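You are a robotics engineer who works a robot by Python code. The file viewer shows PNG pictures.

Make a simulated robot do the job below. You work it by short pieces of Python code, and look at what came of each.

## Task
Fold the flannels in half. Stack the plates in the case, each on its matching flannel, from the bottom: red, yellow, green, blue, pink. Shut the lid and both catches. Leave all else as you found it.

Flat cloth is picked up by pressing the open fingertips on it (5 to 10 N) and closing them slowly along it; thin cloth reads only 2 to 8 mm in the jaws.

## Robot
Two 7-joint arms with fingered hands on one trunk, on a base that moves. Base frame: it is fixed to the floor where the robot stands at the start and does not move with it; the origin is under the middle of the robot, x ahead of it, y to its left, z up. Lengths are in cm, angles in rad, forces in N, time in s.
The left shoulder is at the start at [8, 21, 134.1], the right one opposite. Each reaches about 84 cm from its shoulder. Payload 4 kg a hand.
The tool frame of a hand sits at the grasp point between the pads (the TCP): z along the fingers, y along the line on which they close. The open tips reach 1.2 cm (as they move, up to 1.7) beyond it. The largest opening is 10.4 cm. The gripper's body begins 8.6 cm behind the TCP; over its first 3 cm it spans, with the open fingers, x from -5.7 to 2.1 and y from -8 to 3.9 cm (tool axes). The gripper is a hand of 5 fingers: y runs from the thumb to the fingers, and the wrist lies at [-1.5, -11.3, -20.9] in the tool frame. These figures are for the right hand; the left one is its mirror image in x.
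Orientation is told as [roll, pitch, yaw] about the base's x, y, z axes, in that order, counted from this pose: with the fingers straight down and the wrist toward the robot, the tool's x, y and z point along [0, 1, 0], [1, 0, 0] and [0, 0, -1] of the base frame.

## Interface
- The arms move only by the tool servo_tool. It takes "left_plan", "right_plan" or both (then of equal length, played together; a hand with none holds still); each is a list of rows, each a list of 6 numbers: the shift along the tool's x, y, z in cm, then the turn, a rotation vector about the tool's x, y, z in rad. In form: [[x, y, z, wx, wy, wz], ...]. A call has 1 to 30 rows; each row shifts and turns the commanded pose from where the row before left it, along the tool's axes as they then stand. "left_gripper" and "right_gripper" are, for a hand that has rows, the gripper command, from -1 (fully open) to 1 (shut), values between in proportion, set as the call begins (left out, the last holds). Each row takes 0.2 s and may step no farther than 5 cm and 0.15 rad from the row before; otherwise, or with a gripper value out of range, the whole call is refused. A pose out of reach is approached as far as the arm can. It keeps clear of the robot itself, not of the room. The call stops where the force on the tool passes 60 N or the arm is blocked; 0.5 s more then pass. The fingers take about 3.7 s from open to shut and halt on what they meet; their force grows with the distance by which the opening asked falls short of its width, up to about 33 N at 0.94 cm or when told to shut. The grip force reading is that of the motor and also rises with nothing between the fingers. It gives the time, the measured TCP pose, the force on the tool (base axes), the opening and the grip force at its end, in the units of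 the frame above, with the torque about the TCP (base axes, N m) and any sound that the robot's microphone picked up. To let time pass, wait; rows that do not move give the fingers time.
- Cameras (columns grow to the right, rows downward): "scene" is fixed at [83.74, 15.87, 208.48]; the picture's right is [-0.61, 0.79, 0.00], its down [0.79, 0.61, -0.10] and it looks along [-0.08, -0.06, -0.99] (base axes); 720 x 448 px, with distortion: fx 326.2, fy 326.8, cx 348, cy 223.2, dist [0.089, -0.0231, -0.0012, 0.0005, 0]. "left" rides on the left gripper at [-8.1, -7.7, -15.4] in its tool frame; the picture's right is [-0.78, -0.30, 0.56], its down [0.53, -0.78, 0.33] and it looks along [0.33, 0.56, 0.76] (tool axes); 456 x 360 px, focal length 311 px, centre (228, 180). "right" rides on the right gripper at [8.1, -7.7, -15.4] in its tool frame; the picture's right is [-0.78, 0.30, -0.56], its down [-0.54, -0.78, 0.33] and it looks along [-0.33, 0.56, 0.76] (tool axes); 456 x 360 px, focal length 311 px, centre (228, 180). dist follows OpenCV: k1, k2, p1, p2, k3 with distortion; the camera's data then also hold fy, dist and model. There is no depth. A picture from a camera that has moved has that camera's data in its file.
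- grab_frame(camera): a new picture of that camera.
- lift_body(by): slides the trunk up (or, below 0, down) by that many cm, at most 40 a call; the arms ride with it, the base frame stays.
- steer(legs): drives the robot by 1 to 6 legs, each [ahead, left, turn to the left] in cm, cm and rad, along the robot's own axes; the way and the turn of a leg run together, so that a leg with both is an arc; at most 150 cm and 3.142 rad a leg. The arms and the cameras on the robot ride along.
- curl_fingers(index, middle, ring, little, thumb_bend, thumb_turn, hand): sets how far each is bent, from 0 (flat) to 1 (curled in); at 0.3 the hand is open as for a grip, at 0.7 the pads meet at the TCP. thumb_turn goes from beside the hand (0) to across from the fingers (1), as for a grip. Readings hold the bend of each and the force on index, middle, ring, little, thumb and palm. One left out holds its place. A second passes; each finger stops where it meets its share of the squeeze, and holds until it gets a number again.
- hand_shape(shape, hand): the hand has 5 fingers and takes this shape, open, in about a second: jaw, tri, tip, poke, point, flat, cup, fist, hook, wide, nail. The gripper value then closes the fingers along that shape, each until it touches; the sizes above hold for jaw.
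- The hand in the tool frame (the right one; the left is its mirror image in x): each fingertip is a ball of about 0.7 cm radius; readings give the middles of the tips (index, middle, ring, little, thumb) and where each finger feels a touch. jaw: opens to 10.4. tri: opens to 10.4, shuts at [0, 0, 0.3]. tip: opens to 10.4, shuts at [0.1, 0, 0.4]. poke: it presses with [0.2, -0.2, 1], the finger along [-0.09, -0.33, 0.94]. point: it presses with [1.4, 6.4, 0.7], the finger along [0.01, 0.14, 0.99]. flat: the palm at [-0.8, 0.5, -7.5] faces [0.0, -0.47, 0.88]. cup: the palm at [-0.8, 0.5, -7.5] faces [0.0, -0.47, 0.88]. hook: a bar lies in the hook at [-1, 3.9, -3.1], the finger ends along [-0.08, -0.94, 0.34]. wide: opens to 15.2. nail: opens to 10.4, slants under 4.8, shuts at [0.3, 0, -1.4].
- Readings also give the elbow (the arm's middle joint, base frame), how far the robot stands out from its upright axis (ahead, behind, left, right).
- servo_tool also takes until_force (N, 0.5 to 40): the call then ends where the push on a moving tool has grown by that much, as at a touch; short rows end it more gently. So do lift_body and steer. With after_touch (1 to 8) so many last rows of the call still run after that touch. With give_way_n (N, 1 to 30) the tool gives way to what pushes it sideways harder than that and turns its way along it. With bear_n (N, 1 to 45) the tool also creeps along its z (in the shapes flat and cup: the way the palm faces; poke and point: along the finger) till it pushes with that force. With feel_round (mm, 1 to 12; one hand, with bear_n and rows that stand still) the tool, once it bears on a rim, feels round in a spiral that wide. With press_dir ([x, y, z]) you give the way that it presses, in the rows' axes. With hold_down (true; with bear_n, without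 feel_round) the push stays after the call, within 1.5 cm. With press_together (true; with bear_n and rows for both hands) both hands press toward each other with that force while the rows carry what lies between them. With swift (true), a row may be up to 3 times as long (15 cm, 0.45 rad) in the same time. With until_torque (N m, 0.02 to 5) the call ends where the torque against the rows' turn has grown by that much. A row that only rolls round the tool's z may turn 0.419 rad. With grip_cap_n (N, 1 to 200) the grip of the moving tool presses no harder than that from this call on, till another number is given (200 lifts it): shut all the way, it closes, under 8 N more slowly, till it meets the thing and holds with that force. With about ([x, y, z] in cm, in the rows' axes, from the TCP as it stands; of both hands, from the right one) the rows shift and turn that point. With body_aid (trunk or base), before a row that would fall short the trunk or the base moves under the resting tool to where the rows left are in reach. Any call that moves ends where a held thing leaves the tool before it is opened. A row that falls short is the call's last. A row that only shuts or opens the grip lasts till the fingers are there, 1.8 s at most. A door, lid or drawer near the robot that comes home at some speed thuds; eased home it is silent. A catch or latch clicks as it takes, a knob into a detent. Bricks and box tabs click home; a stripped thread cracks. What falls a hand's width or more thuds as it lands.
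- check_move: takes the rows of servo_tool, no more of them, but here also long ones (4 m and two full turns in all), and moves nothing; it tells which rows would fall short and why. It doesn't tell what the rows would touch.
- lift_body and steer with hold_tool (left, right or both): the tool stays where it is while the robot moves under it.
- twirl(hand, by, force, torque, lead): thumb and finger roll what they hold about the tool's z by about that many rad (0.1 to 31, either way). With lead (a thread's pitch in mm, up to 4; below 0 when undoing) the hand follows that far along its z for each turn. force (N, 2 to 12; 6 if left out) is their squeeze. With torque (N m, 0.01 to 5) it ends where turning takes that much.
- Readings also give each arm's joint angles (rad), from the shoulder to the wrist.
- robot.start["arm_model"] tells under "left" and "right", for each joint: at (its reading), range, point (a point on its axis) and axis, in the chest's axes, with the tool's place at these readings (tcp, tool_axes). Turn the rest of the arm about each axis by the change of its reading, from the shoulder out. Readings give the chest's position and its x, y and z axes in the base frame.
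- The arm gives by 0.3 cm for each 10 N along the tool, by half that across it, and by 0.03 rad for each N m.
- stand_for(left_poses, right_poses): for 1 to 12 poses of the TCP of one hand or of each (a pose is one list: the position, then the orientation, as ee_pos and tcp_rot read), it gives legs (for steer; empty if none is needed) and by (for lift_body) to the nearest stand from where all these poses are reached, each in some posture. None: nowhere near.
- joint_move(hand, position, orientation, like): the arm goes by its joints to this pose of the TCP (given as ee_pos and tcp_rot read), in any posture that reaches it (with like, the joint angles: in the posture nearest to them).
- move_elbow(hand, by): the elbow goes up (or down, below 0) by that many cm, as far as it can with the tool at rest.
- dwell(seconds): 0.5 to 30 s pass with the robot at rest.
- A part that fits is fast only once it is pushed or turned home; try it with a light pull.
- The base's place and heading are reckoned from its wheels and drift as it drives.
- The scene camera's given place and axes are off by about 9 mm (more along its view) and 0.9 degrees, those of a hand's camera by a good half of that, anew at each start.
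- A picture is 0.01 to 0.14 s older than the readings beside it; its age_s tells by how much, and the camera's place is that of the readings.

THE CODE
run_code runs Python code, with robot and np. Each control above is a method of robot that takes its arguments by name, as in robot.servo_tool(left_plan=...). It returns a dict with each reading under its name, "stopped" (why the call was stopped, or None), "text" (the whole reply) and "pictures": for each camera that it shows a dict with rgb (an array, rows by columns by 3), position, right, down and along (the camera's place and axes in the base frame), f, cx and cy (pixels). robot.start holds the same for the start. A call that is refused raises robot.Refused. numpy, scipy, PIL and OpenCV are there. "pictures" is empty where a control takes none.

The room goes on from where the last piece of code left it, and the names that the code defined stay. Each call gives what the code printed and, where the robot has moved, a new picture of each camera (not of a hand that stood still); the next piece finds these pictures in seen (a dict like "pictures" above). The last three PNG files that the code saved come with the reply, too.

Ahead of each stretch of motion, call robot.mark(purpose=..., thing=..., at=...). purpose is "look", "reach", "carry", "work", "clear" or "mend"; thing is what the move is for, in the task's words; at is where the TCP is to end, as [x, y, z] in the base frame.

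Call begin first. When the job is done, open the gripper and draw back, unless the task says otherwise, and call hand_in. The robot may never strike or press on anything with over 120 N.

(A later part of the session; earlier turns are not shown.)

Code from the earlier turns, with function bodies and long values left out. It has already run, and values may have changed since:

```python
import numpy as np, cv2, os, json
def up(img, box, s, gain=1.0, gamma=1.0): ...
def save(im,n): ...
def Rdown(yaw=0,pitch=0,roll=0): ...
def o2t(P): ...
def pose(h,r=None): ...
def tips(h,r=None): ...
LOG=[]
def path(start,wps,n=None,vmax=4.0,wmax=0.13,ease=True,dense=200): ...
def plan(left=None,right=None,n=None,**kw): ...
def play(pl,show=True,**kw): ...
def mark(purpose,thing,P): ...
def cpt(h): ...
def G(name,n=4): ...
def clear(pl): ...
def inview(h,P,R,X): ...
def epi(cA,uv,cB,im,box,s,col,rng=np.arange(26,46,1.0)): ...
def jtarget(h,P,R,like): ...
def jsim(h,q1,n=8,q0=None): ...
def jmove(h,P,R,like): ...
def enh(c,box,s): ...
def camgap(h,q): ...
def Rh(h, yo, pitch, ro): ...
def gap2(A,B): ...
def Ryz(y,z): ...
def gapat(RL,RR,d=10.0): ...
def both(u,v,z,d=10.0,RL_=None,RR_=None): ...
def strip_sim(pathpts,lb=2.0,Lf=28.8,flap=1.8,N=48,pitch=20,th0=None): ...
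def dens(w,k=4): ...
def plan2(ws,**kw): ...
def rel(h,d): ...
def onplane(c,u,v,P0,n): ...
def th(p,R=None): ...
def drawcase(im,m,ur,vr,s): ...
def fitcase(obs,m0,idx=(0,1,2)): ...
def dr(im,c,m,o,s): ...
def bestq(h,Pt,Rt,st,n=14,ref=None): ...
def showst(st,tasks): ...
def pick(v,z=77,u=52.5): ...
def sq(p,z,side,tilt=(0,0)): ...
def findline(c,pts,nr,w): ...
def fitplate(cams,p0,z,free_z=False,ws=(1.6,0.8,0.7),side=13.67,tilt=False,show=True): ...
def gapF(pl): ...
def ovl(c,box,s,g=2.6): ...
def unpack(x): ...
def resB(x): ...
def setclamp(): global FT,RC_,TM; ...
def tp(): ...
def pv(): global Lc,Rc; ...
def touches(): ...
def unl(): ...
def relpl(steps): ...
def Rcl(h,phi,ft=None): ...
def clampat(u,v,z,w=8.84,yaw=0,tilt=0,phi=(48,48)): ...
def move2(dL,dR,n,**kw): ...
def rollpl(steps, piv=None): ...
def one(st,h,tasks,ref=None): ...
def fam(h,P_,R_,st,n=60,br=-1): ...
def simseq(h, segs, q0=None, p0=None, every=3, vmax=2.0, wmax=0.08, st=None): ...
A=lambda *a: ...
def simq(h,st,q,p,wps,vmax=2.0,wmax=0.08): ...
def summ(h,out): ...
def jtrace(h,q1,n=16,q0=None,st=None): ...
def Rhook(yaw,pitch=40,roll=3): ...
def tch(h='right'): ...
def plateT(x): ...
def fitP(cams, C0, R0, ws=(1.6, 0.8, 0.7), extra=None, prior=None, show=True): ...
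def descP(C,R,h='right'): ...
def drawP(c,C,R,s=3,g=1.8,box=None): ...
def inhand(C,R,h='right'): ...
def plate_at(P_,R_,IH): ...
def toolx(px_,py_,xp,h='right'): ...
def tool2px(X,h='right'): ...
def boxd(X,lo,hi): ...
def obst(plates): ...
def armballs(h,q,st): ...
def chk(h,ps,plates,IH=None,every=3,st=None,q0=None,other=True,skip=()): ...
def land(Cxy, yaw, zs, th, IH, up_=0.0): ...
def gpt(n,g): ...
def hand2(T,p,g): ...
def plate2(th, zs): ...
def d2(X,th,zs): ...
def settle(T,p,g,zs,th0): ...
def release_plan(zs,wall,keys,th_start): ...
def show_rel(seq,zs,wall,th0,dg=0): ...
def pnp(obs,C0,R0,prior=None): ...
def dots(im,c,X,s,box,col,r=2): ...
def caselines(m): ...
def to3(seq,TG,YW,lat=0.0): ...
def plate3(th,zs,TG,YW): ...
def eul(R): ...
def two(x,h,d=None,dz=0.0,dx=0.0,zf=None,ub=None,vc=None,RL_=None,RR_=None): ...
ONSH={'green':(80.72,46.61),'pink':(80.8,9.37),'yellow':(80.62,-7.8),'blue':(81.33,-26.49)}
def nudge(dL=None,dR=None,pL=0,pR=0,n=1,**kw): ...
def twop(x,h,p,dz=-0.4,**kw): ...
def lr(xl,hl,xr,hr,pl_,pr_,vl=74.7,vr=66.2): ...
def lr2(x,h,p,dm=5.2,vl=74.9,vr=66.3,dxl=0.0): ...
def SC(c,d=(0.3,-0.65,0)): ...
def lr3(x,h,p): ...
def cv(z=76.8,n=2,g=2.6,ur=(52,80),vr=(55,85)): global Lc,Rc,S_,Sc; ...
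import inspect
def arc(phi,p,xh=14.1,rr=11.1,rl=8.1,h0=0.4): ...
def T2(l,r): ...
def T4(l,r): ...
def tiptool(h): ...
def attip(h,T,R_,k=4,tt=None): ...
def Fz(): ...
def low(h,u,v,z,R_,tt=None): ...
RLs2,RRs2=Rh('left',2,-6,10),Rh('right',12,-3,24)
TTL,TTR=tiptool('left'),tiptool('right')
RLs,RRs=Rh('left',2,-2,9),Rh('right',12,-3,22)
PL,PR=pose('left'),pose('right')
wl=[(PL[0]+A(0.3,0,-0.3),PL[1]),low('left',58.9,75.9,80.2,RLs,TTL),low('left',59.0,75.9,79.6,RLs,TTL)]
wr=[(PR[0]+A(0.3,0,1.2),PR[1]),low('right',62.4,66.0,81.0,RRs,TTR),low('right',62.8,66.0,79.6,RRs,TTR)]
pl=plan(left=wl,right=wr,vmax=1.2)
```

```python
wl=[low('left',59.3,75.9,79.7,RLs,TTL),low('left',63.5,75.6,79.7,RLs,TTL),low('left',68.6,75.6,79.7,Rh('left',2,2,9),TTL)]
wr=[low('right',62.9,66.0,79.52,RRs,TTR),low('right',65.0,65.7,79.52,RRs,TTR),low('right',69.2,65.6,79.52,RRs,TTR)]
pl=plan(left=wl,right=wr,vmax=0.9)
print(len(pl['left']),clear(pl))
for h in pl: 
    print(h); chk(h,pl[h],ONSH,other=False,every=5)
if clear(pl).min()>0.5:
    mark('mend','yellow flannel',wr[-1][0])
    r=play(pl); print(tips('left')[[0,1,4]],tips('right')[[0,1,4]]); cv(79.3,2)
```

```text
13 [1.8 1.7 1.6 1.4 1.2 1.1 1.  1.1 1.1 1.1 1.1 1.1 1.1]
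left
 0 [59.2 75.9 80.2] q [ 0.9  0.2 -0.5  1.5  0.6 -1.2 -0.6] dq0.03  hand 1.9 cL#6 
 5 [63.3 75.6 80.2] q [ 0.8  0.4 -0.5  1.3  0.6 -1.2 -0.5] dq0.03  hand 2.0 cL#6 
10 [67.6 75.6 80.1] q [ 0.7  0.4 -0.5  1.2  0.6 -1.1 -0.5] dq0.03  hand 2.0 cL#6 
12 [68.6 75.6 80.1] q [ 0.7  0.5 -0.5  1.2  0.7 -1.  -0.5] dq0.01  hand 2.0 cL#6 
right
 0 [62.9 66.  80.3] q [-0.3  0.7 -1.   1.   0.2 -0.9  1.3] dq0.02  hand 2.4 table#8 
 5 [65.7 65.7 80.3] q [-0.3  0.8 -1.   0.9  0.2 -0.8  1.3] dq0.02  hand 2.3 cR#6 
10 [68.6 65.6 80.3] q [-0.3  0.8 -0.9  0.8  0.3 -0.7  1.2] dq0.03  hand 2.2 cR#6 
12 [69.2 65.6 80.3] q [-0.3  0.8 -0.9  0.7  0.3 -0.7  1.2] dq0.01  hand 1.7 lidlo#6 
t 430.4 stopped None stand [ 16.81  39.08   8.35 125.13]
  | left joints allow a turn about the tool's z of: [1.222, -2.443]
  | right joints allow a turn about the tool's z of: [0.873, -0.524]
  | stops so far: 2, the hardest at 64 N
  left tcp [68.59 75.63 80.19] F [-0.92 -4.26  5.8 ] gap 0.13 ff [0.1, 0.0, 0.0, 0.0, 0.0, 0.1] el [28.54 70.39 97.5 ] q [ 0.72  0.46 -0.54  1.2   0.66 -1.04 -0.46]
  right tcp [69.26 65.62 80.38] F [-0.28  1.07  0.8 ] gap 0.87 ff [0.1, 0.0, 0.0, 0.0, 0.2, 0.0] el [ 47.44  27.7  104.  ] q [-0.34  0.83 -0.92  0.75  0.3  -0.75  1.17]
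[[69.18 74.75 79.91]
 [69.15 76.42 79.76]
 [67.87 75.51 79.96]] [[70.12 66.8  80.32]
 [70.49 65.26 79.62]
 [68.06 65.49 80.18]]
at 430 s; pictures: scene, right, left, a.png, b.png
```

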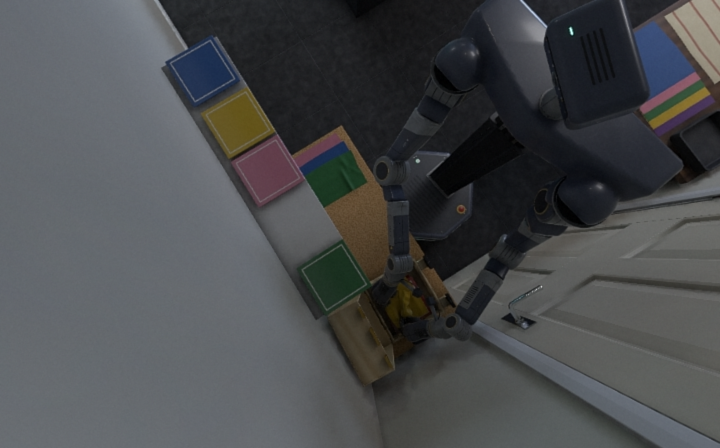

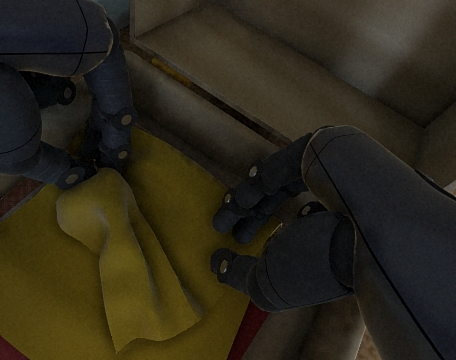

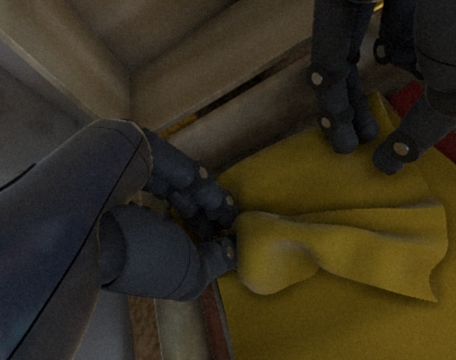

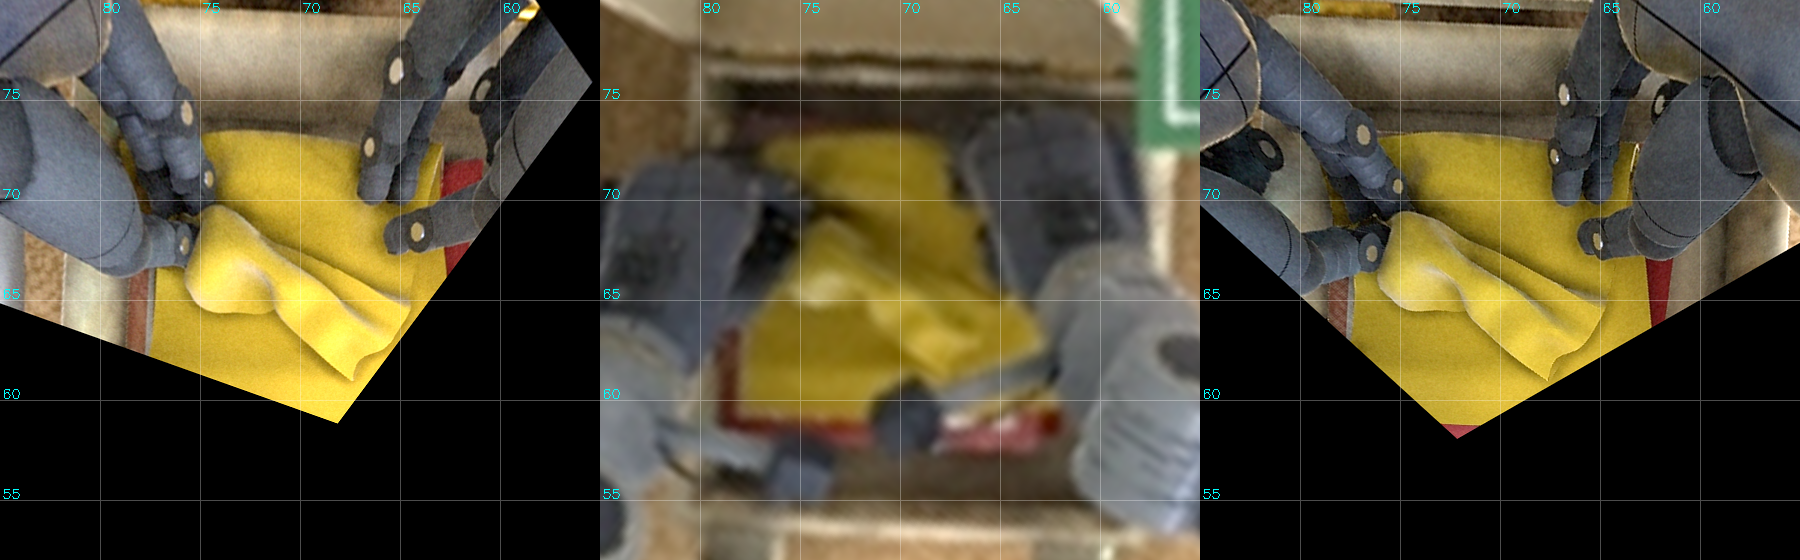

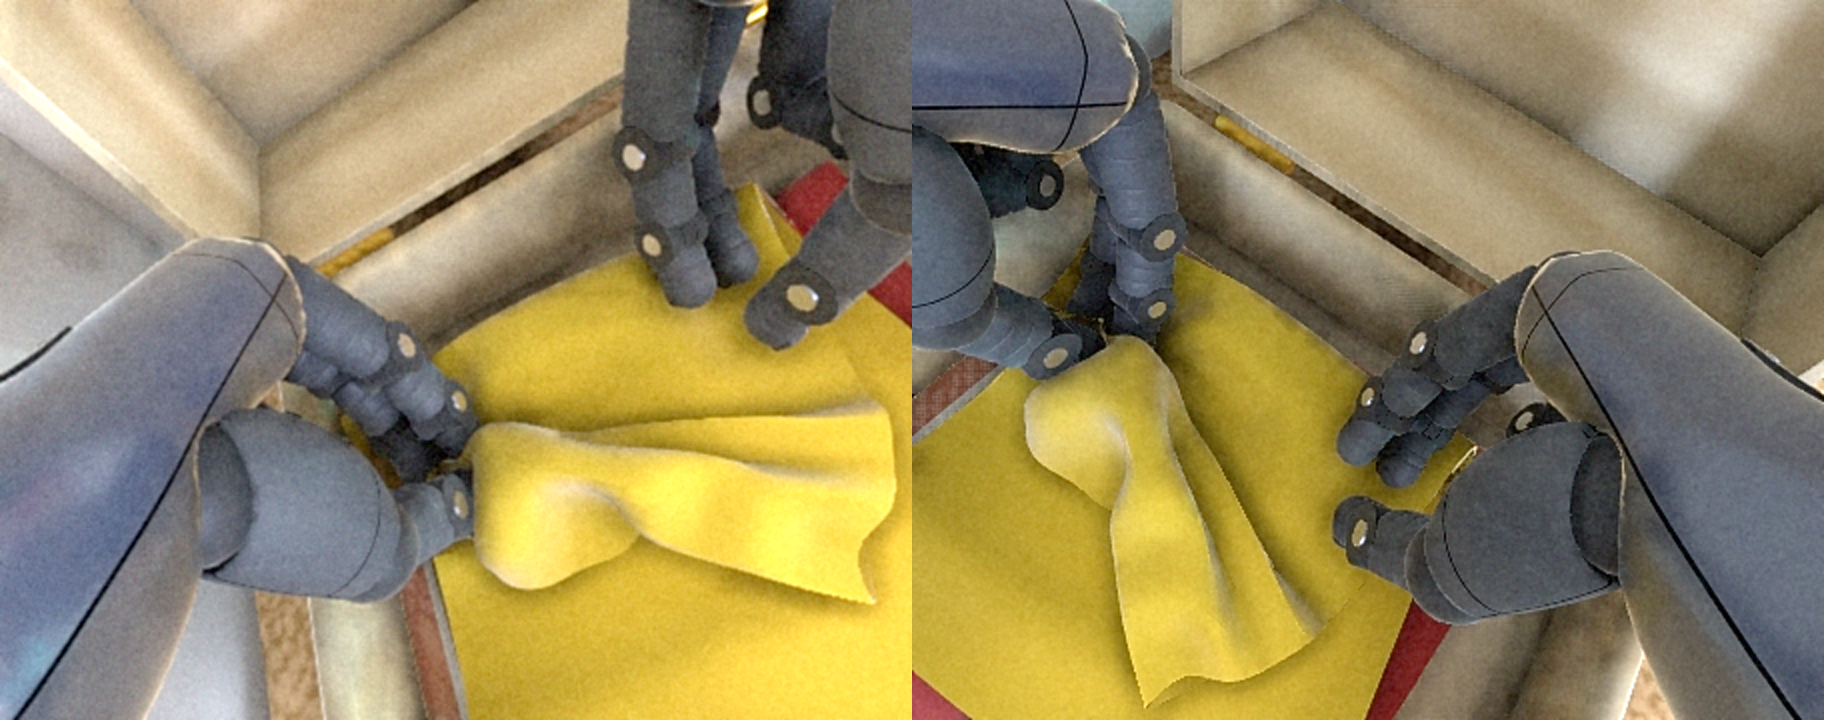

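```python
def tt_open(h,d):
    t=np.array([[-0.83,d/2-0.12,0.33],[0.88,d/2-0.12,0.42],[2.47,-0.67,-5.67],[3.62,-0.81,-6.15],[0.02,-d/2-0.12,0.27]])
    return t if h=='left' else t*A(-1,1,1)
Ro=Rh('left',2,1.6,9)
ps=[]
for i in range(15):
    d=min(1.35+2.85*0.2*(i+0.6),9.3); tt=tt_open('left',d)
    f=min(1,i/5)
    ps.append(attip('left',(69.15,76.4,79.7-0.13*f),Ro,1,tt))
print(np.round(ps[-1][0]+tt@Ro.T,2))
pl={'left':ps}
print(clear(pl))
mark('mend','yellow flannel',ps[-1][0])
r=play(pl,left_gripper=-0.5,grip_cap_n=200); print(tips('left')[[0,1,4]],tips('right')[[0,1,4]]); cv(79.3,2)
```

```text
[[69.08 74.73 79.93]
 [69.15 76.4  79.57]
 [63.88 79.11 85.19]
 [63.78 80.32 85.48]
 [59.82 75.9  79.59]]
[1.1 1.3 1.4 1.6 1.7 1.9 2.1 2.3 2.5 2.7 2.9 3.1 3.3 3.5 3.6]
t 433.9 stopped None stand [ 16.81  39.08   8.35 125.13]
  | left joints allow a turn about the tool's z of: [1.571, -2.967]
  | stops so far: 2, the hardest at 64 N
  left tcp [64.69 75.71 79.98] F [ 1.91 -3.56  4.5 ] gap 3.42 ff [0.1, 0.1, 0.0, 0.1, 0.1, 0.0] el [25.54 68.11 96.2 ] q [ 0.82  0.33 -0.53  1.35  0.64 -1.1  -0.54]
[[66.97 74.67 79.84]
 [67.24 76.46 79.61]
 [62.29 75.83 79.61]] [[70.11 66.81 80.34]
 [70.44 65.25 79.64]
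 [68.05 65.5  80.2 ]]
at 434 s; pictures: scene, left, a.png, b.png
```

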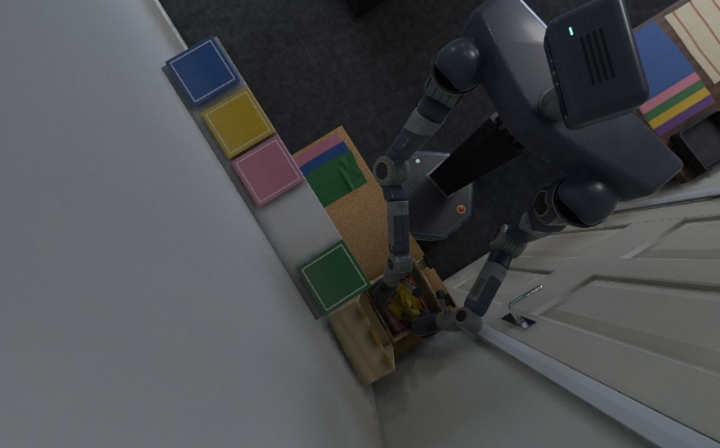

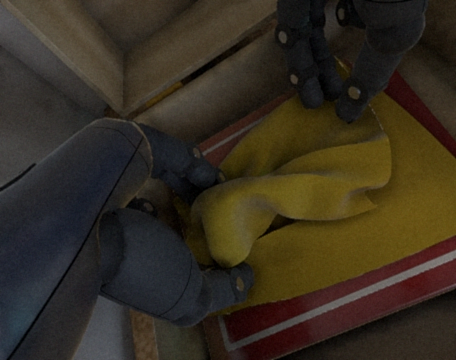

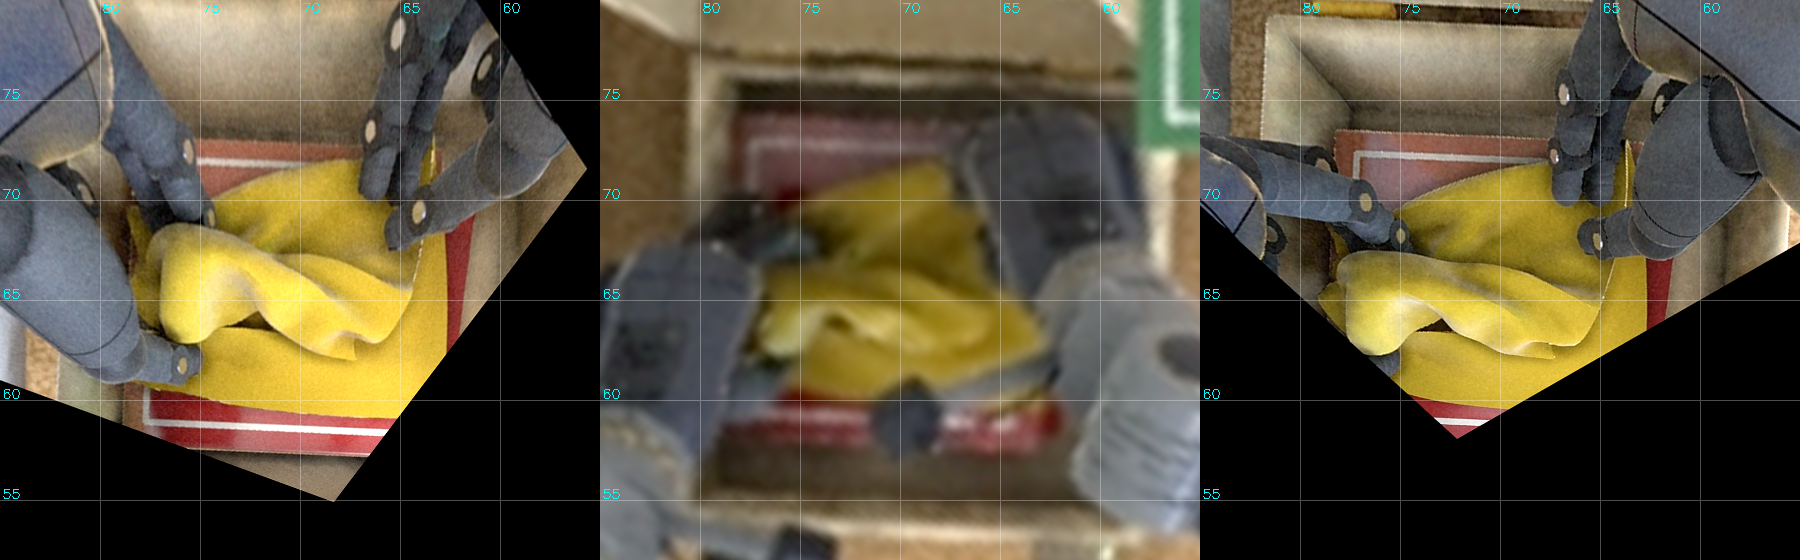

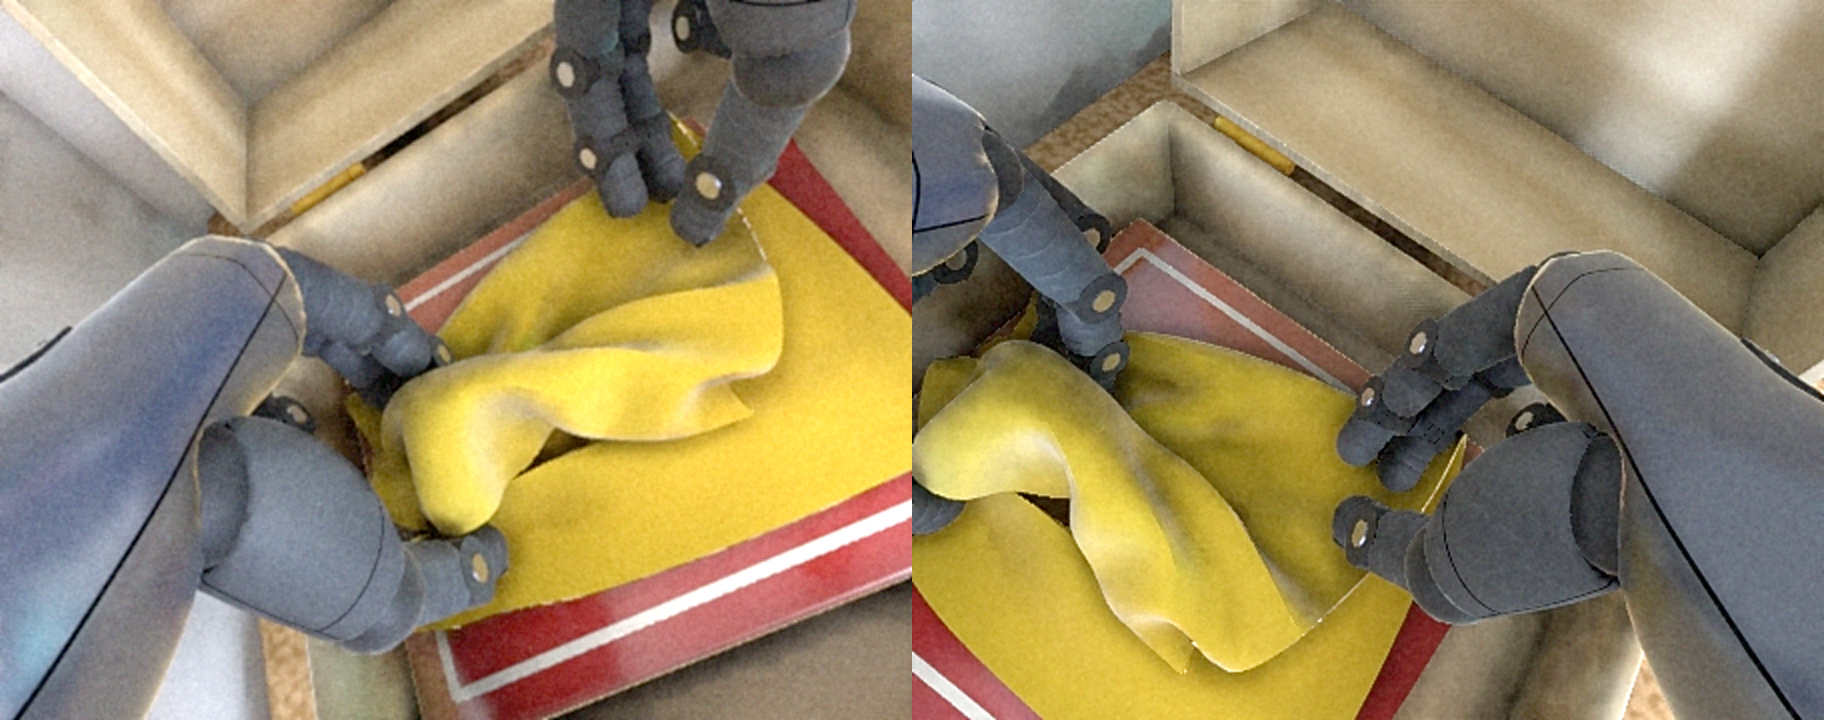

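```python
g=robot.grab_frame('left'); print(g['text'][:900])
for l in LOG[-9:]: print(l['time'],l['left_finger_gap'],l['left_finger_force'],l['left_bend'],l['right_finger_gap'],l['right_finger_force'])
```

```text
Traceback (most recent call last):
  File "code216", line 2, in <module>
    g=robot.grab_frame('left'); print(g['text'][:900])
TypeError: Robot.__getattr__.<locals>.call() takes 0 positional arguments but 1 was given
at 434 s; pictures: none, as the robot has not moved
```

```python
g=robot.grab_frame(camera='left'); print(g['text'][:900])
for l in LOG[-9:]: print(l['time'],l['left_finger_gap'],l['left_finger_force'],l['left_bend'],l['right_finger_gap'],l['right_finger_force'])
```

```text
taken
415.7 4.58 0.0 [0.53, 0.53, 0.95, 0.96, 0.51, 1.0] 4.46 0.0
417.8 4.58 0.1 [0.53, 0.53, 0.95, 0.96, 0.51, 1.0] 4.46 0.0
418.3 4.6 0.0 [0.53, 0.53, 0.95, 0.96, 0.51, 1.0] 4.46 0.0
420.0 4.56 0.0 [0.53, 0.53, 0.95, 0.96, 0.53, 1.0] 4.46 0.0
422.7 0.53 0.6 [0.7, 0.7, 0.97, 0.98, 0.68, 1.0] 0.86 0.1
425.4 0.08 10.6 [0.7, 0.71, 1.0, 1.0, 0.7, 1.0] 0.86 0.1
427.4 0.1 10.0 [0.7, 0.71, 1.0, 1.0, 0.69, 1.0] 0.86 0.0
430.4 0.13 9.8 [0.7, 0.71, 1.0, 1.0, 0.69, 1.0] 0.87 0.0
433.9 3.42 0.6 [0.57, 0.57, 0.96, 0.97, 0.57, 1.0] 0.82 0.1
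at 434 s; pictures: none, as the robot has not moved
```

```python
PL=pose('left')
wl=[(PL[0]+A(-0.2,0,1.0),PL[1]),(PL[0]+A(-0.5,0.3,4),PL[1]),(A(63.5,76.5,88.5),Rh('left',2,4,9))]
pl=plan(left=wl,vmax=1.5)
print(len(pl['left']),clear(pl)); chk('left',pl['left'],ONSH,other=False)
mark('clear','yellow flannel',wl[-1][0])
r=play(pl,left_gripper=-0.2); print(tips('left')[[0,1,4]]); cv(79.3,2)
```

```text
8 [3.6 3.7 3.9 4.4 5.1 6.  6.7 7.1]
 0 [64.6 75.7 80.5] q [ 0.8  0.3 -0.5  1.3  0.6 -1.1 -0.5] dq0.02  hand 2.2 cL#8 
 3 [64.2 76.  84.2] q [ 0.8  0.4 -0.5  1.4  0.6 -1.2 -0.5] dq0.04  hand 2.5 side#2 
 6 [63.6 76.4 88. ] q [ 0.8  0.4 -0.5  1.5  0.6 -1.3 -0.4] dq0.03  hand 2.1 side#2 
 7 [63.5 76.5 88.5] q [ 0.8  0.4 -0.5  1.6  0.6 -1.3 -0.4] dq0.01  hand 2.0 side#2 
t 435.9 stopped None stand [ 16.81  39.08   8.35 125.12]
  | left joints allow a turn about the tool's z of: [2.618, -3.665]
  | stops so far: 2, the hardest at 64 N
  left tcp [63.5  76.52 88.2 ] F [ 1.74 -2.78 -0.6 ] gap 6.23 ff [0.0, 0.0, 0.1, 0.1, 0.0, 0.1] el [26.02 69.13 96.6 ] q [ 0.85  0.37 -0.48  1.57  0.64 -1.33 -0.45]
[[67.3  75.52 88.16]
 [67.33 77.07 87.91]
 [59.65 76.65 87.71]]
at 436 s; pictures: scene, left, a.png, b.png
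```

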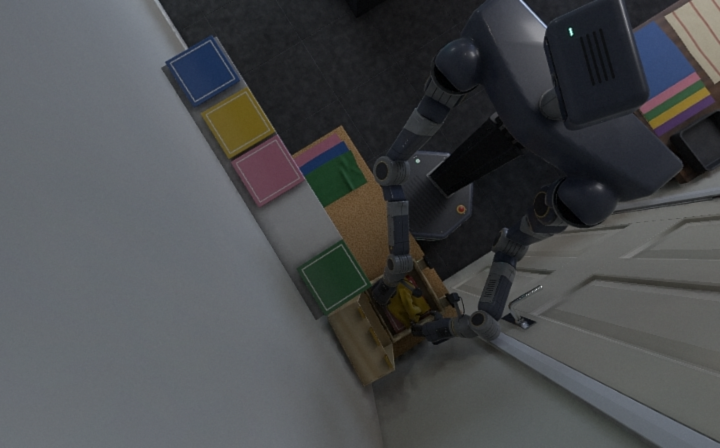

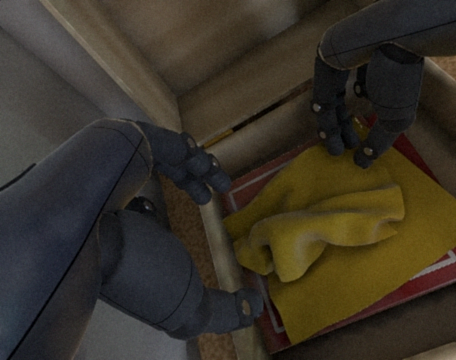

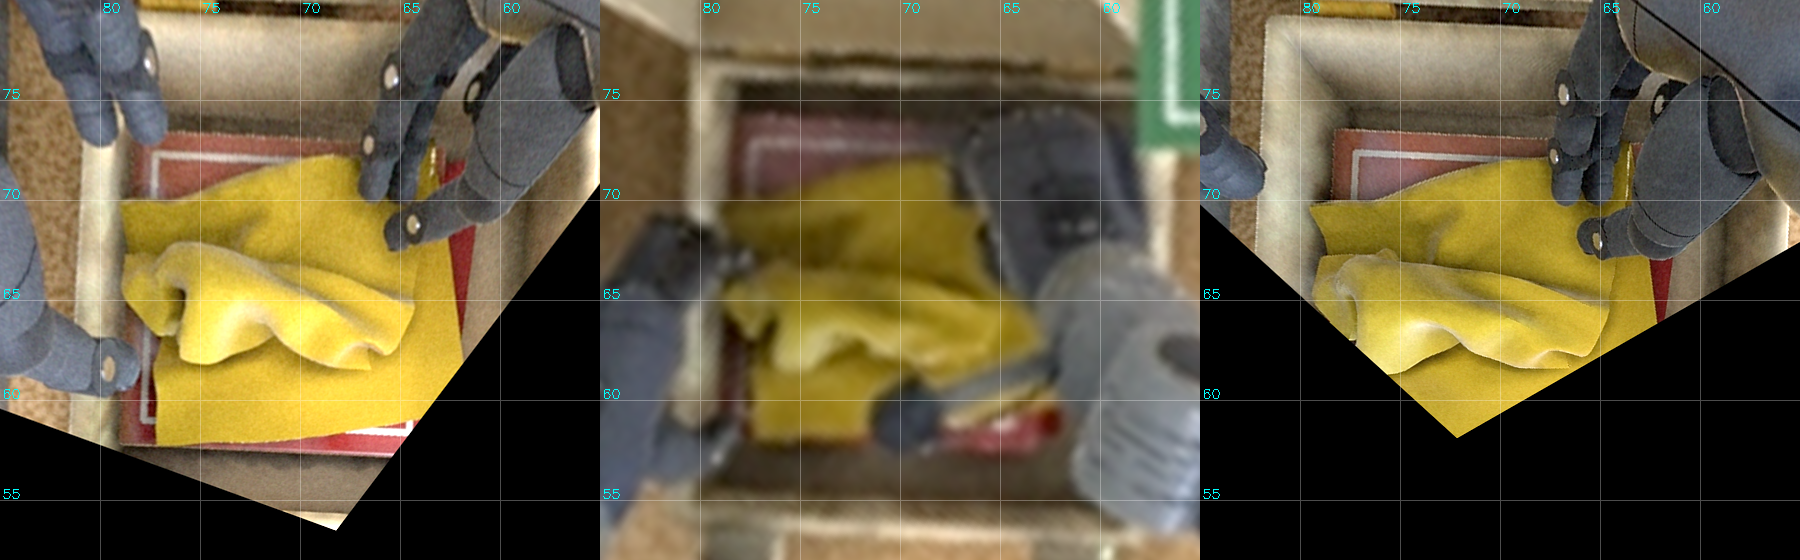

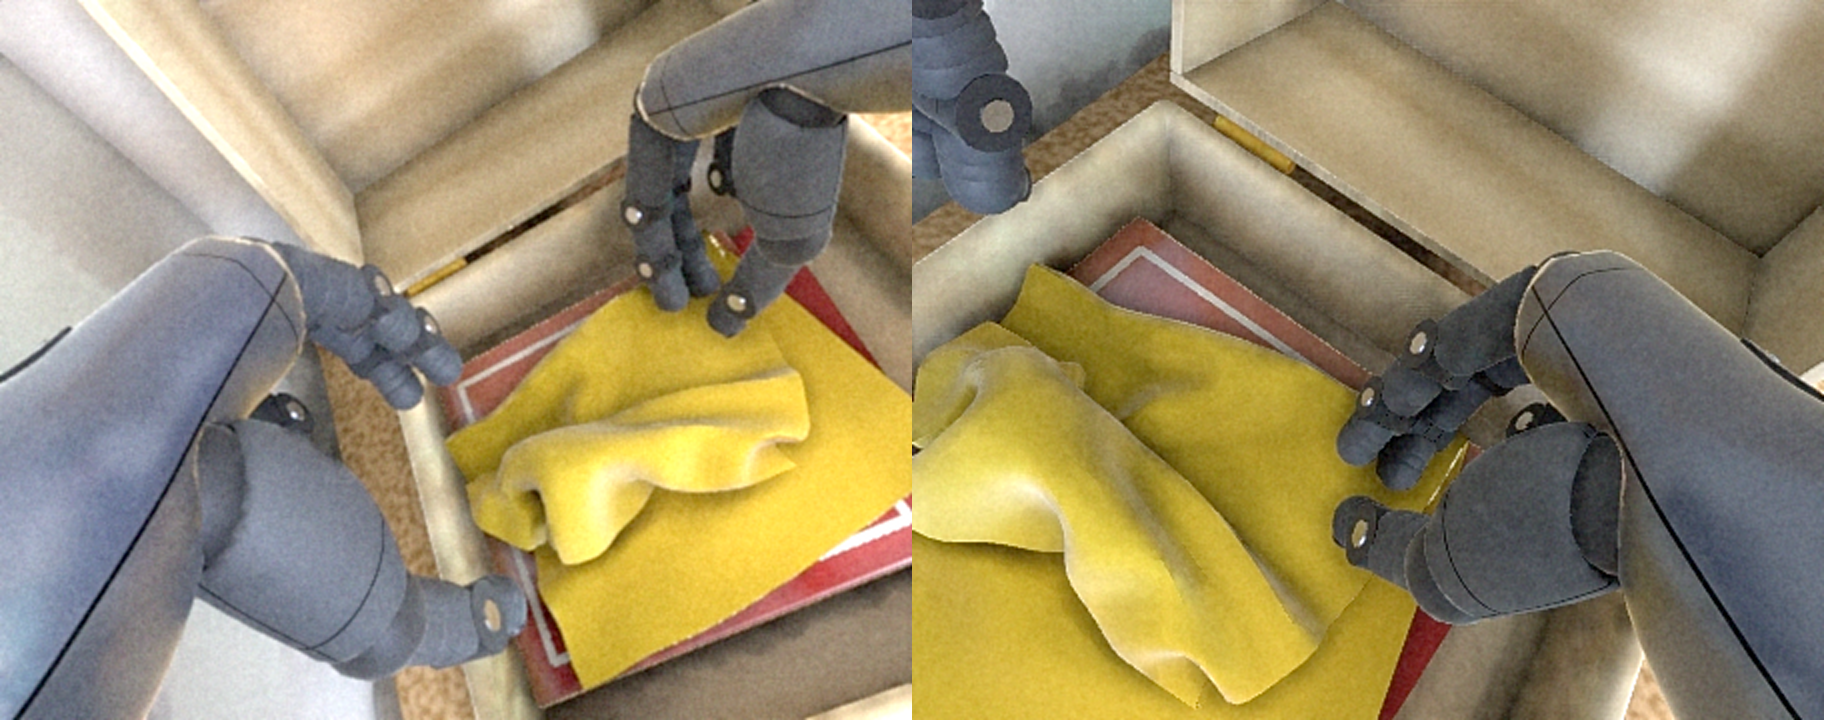

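```python
Lc=G('left',4); Rc=G('right',4)
save(up(Lc['rgb'],(210,130,440,350),5,2.8,0.8),'a.png')
save(up(Rc['rgb'],(0,120,260,360),4,2.8,0.8),'b.png')
```

```text
at 436 s; pictures: a.png, b.png
```

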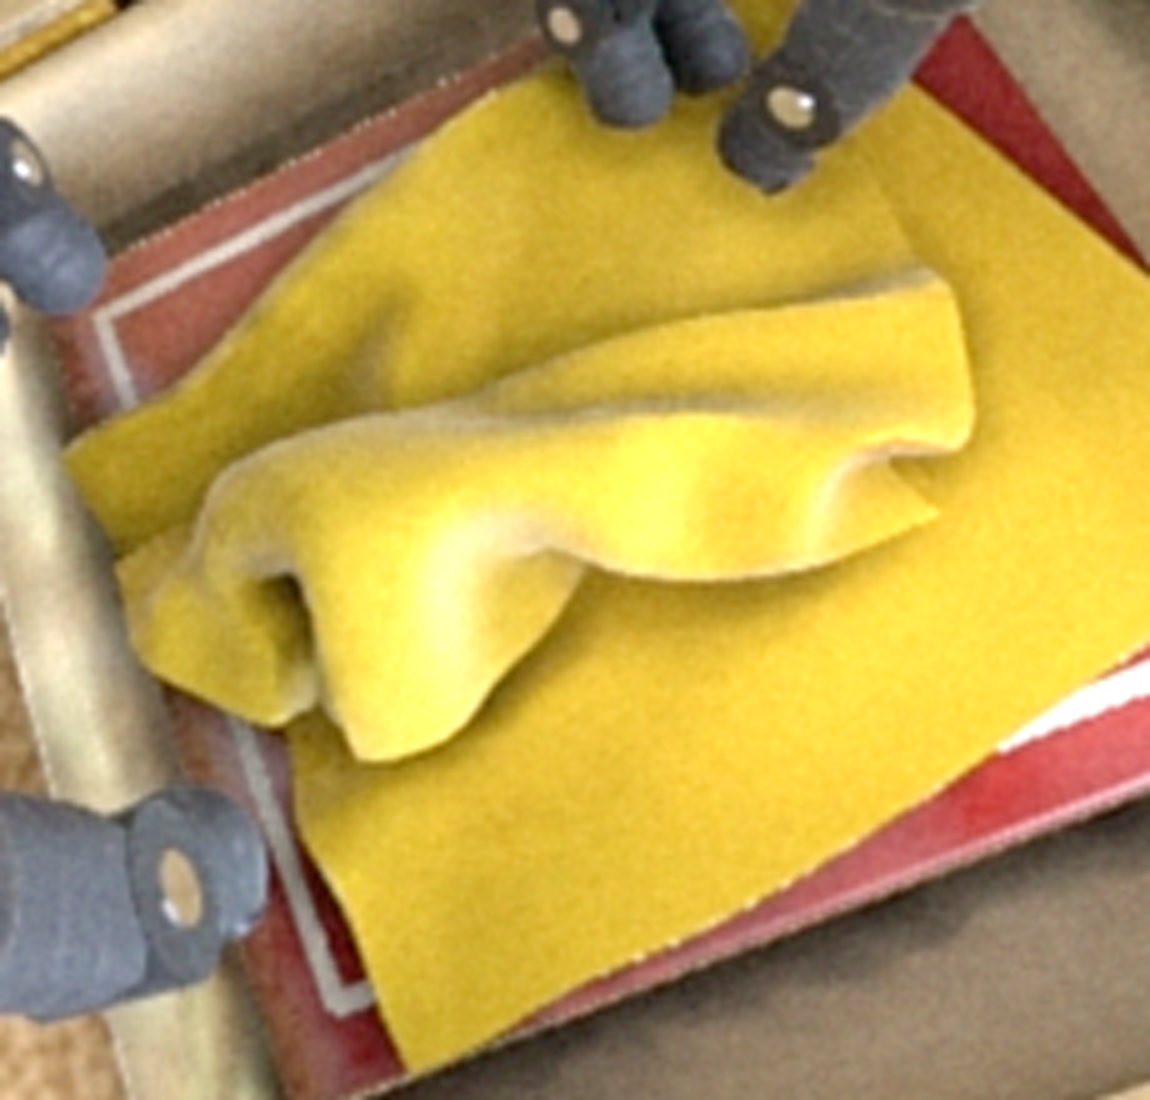

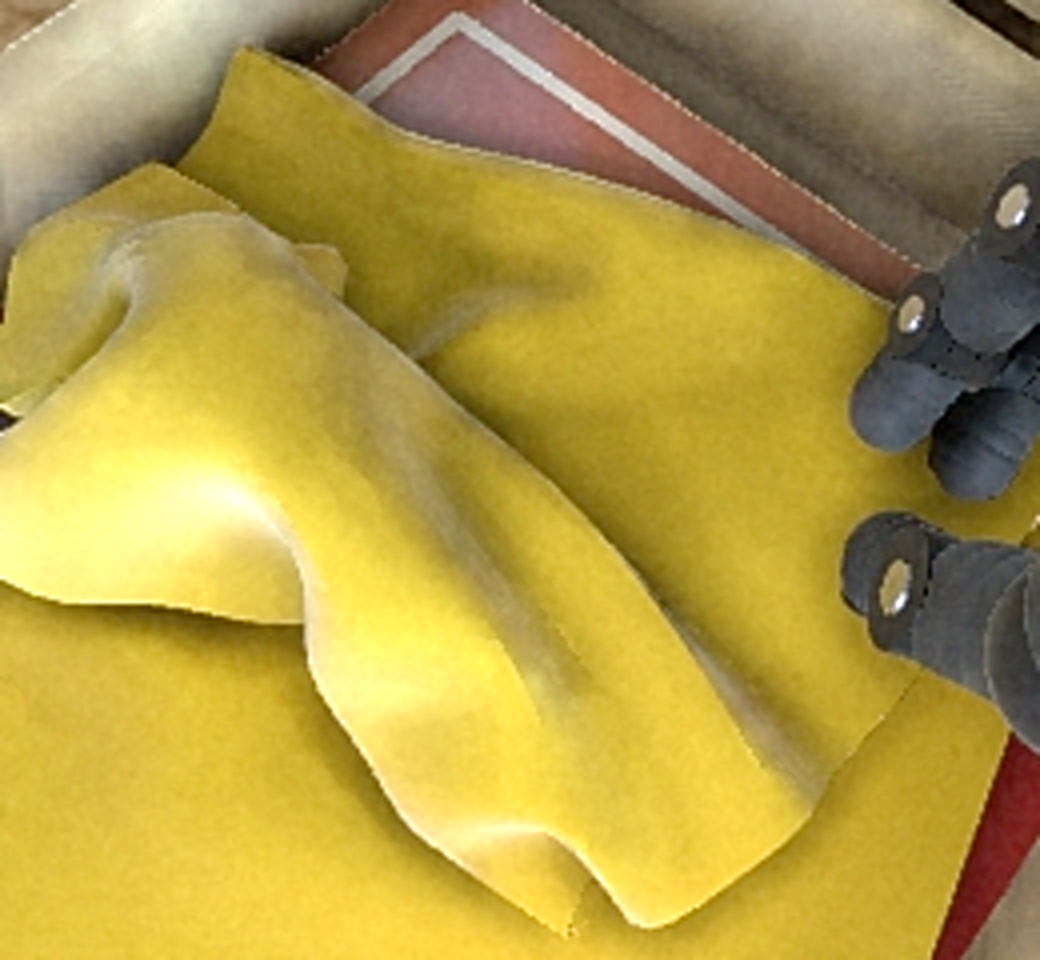

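```python
last=None
for l in LOG:
    if 'left_ee_pos' in l and 'chest position' in l:
        k=(tuple(np.round(l['left_joint angles'],1)))
        if k!=last and l['time']>150:
            print(l['time'],np.round(o2t(l['left_ee_pos']),1),np.round(l['left_tcp_rot'],2),k and np.round(k,1),round(l['chest position'][2]),'R',np.round(o2t(l['right_ee_pos']),1))
        last=k
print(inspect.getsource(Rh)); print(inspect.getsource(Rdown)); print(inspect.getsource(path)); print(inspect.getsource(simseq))
```

```text
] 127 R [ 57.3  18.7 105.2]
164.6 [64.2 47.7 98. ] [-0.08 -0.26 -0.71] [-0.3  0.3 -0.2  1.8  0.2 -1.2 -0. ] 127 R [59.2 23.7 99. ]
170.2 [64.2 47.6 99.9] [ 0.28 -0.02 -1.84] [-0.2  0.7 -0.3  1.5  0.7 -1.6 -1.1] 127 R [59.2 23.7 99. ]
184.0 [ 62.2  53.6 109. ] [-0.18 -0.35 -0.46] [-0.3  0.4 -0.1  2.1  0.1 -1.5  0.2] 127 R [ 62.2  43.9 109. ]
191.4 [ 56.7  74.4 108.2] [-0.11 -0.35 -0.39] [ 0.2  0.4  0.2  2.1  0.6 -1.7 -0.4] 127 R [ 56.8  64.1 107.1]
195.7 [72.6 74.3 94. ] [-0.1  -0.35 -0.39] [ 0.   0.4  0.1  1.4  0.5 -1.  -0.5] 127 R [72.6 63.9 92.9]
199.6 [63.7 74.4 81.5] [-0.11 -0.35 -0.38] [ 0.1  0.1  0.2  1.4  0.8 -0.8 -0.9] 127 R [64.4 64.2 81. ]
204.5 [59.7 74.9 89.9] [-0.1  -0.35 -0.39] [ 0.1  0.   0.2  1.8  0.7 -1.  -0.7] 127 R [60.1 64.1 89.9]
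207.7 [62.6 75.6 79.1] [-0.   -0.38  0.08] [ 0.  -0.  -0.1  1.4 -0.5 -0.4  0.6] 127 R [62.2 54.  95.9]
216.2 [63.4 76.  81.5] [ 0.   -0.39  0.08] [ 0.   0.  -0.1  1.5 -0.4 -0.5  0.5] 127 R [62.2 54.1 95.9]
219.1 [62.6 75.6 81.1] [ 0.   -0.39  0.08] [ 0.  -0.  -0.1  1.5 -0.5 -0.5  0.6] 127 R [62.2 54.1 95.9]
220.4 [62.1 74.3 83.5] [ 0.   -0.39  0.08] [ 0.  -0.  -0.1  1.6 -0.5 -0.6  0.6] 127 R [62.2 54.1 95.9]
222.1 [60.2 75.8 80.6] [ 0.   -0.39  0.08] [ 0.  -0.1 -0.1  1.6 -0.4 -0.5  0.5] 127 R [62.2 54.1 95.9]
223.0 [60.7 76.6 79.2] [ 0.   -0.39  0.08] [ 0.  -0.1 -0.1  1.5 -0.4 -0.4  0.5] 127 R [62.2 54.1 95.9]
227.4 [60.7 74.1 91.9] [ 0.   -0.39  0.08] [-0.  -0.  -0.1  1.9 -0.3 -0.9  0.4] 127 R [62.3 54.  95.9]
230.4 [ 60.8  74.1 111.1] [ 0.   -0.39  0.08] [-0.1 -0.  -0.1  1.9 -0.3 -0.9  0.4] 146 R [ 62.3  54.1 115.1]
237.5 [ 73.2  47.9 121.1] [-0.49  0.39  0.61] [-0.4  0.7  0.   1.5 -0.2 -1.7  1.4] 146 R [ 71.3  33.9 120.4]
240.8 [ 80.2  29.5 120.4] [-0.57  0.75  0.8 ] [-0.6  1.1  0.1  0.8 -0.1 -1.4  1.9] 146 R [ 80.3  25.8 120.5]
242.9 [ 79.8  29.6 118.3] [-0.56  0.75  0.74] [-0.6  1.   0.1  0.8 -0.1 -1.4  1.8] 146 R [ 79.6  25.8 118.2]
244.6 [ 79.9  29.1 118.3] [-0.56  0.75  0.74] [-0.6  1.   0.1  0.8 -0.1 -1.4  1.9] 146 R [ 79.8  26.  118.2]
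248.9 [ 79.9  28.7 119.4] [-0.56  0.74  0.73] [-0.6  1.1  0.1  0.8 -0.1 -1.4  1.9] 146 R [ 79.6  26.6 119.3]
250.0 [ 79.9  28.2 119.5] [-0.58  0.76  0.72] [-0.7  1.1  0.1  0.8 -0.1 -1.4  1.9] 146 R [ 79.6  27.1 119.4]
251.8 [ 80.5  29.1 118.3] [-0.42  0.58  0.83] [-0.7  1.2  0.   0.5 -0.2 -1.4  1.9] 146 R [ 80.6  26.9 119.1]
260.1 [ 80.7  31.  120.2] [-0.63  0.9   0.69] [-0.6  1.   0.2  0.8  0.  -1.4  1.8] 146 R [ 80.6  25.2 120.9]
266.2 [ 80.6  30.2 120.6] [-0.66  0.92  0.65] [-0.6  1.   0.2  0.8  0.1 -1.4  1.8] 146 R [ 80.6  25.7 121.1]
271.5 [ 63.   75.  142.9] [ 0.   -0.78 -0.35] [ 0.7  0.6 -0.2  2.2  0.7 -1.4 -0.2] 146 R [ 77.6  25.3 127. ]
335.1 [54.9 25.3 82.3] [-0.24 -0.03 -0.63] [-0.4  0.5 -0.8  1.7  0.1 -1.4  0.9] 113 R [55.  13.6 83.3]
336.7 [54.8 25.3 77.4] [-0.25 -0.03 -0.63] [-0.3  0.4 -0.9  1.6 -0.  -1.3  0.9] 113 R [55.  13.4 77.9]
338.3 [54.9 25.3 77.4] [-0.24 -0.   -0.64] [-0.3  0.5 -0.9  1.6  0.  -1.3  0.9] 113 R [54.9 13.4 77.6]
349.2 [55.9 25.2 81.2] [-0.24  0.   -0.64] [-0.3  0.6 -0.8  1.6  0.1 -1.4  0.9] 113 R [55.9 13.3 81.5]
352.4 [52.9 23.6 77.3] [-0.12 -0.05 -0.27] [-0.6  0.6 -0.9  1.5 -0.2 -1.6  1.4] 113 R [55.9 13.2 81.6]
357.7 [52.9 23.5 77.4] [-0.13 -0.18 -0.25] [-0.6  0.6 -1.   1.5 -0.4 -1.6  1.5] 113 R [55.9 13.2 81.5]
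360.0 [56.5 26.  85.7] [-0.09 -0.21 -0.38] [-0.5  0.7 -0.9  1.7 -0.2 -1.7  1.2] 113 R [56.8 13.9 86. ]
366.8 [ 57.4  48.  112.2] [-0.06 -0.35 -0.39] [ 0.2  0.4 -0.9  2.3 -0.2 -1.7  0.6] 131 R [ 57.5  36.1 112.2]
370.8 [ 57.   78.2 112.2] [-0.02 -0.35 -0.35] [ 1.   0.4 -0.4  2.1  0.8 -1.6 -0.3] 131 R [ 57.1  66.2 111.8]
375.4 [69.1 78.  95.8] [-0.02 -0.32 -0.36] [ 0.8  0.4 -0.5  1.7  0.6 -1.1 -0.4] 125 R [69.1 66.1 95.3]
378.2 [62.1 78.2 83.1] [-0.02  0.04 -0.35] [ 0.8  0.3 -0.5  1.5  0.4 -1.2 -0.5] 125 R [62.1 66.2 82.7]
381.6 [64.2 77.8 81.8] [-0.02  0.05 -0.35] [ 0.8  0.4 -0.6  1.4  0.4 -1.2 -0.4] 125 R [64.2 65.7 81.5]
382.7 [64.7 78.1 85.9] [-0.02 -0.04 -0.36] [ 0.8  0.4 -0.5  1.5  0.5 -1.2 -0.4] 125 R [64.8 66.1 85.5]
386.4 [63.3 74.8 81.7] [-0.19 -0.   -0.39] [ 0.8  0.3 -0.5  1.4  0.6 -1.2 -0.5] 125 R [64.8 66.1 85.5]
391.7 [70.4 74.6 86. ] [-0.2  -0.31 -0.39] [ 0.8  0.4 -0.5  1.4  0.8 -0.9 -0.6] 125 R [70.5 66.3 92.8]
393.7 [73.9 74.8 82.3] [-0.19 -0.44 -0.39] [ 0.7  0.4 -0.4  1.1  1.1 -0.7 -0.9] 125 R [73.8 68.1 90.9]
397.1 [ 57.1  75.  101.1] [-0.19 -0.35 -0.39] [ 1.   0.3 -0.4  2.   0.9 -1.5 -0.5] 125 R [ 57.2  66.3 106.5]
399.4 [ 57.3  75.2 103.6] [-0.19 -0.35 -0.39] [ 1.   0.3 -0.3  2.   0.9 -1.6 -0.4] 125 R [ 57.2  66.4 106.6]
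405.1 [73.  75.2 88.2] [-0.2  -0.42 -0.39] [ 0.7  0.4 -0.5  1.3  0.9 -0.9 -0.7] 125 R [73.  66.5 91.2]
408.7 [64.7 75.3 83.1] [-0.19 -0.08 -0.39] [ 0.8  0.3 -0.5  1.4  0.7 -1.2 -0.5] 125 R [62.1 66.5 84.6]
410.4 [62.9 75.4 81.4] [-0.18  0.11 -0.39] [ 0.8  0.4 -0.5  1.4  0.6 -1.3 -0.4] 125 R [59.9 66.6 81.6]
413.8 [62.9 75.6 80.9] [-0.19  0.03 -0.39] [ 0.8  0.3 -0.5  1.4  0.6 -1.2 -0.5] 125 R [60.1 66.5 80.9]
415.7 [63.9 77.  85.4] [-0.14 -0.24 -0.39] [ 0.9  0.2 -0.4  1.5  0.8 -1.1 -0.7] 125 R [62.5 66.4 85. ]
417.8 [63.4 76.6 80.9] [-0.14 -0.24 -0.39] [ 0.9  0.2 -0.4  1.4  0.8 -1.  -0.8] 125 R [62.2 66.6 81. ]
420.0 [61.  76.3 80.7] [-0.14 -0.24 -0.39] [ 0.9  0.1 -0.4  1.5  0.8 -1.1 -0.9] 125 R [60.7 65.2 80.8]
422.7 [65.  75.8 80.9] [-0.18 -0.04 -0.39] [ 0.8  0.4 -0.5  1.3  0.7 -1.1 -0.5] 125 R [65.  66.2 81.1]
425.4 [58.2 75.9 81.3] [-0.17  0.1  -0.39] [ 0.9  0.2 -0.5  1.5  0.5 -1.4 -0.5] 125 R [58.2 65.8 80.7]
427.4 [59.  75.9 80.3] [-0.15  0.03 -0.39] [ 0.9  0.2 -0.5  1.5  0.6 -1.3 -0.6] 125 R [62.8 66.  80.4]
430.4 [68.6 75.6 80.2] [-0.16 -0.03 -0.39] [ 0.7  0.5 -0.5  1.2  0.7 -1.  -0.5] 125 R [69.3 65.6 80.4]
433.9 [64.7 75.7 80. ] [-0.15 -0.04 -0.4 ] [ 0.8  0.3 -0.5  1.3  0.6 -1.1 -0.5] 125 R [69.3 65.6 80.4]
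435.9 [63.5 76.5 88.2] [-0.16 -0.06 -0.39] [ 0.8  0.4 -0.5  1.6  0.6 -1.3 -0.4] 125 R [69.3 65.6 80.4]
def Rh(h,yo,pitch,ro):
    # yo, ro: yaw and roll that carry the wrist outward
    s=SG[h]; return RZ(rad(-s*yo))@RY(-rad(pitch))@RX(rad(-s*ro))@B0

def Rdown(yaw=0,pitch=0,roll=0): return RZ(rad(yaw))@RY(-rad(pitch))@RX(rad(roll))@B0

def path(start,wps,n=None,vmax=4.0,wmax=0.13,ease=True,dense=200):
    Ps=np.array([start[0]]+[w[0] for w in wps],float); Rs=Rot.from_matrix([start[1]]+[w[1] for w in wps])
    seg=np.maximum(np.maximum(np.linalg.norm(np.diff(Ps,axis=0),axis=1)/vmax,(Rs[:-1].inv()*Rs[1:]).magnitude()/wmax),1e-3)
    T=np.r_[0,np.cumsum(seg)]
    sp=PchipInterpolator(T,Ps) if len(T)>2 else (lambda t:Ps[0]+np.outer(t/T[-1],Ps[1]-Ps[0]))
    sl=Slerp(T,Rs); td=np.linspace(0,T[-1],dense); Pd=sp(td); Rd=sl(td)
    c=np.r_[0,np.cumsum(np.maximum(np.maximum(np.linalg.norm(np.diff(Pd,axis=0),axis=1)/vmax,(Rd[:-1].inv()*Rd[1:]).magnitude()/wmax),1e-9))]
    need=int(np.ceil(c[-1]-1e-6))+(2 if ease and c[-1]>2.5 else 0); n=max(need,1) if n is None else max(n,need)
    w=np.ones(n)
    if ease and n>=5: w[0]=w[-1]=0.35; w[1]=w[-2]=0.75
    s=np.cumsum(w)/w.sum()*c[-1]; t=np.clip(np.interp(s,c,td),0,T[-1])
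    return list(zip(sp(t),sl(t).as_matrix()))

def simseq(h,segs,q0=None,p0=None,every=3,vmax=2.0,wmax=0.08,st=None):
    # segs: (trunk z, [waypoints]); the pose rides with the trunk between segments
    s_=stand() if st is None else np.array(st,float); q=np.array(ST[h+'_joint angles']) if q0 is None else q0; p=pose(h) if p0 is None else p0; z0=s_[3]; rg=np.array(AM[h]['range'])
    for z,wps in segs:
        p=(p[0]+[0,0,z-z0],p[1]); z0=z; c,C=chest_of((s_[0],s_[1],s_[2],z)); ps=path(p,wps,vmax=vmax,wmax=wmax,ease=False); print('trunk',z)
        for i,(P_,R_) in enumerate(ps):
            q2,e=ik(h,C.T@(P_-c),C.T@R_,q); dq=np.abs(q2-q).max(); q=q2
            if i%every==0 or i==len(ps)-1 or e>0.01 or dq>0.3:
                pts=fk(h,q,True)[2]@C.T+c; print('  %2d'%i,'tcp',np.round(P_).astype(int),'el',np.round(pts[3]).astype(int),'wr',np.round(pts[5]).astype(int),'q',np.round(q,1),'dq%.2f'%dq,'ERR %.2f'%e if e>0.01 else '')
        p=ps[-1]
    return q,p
at 436 s; pictures: none, as the robot has not moved
```

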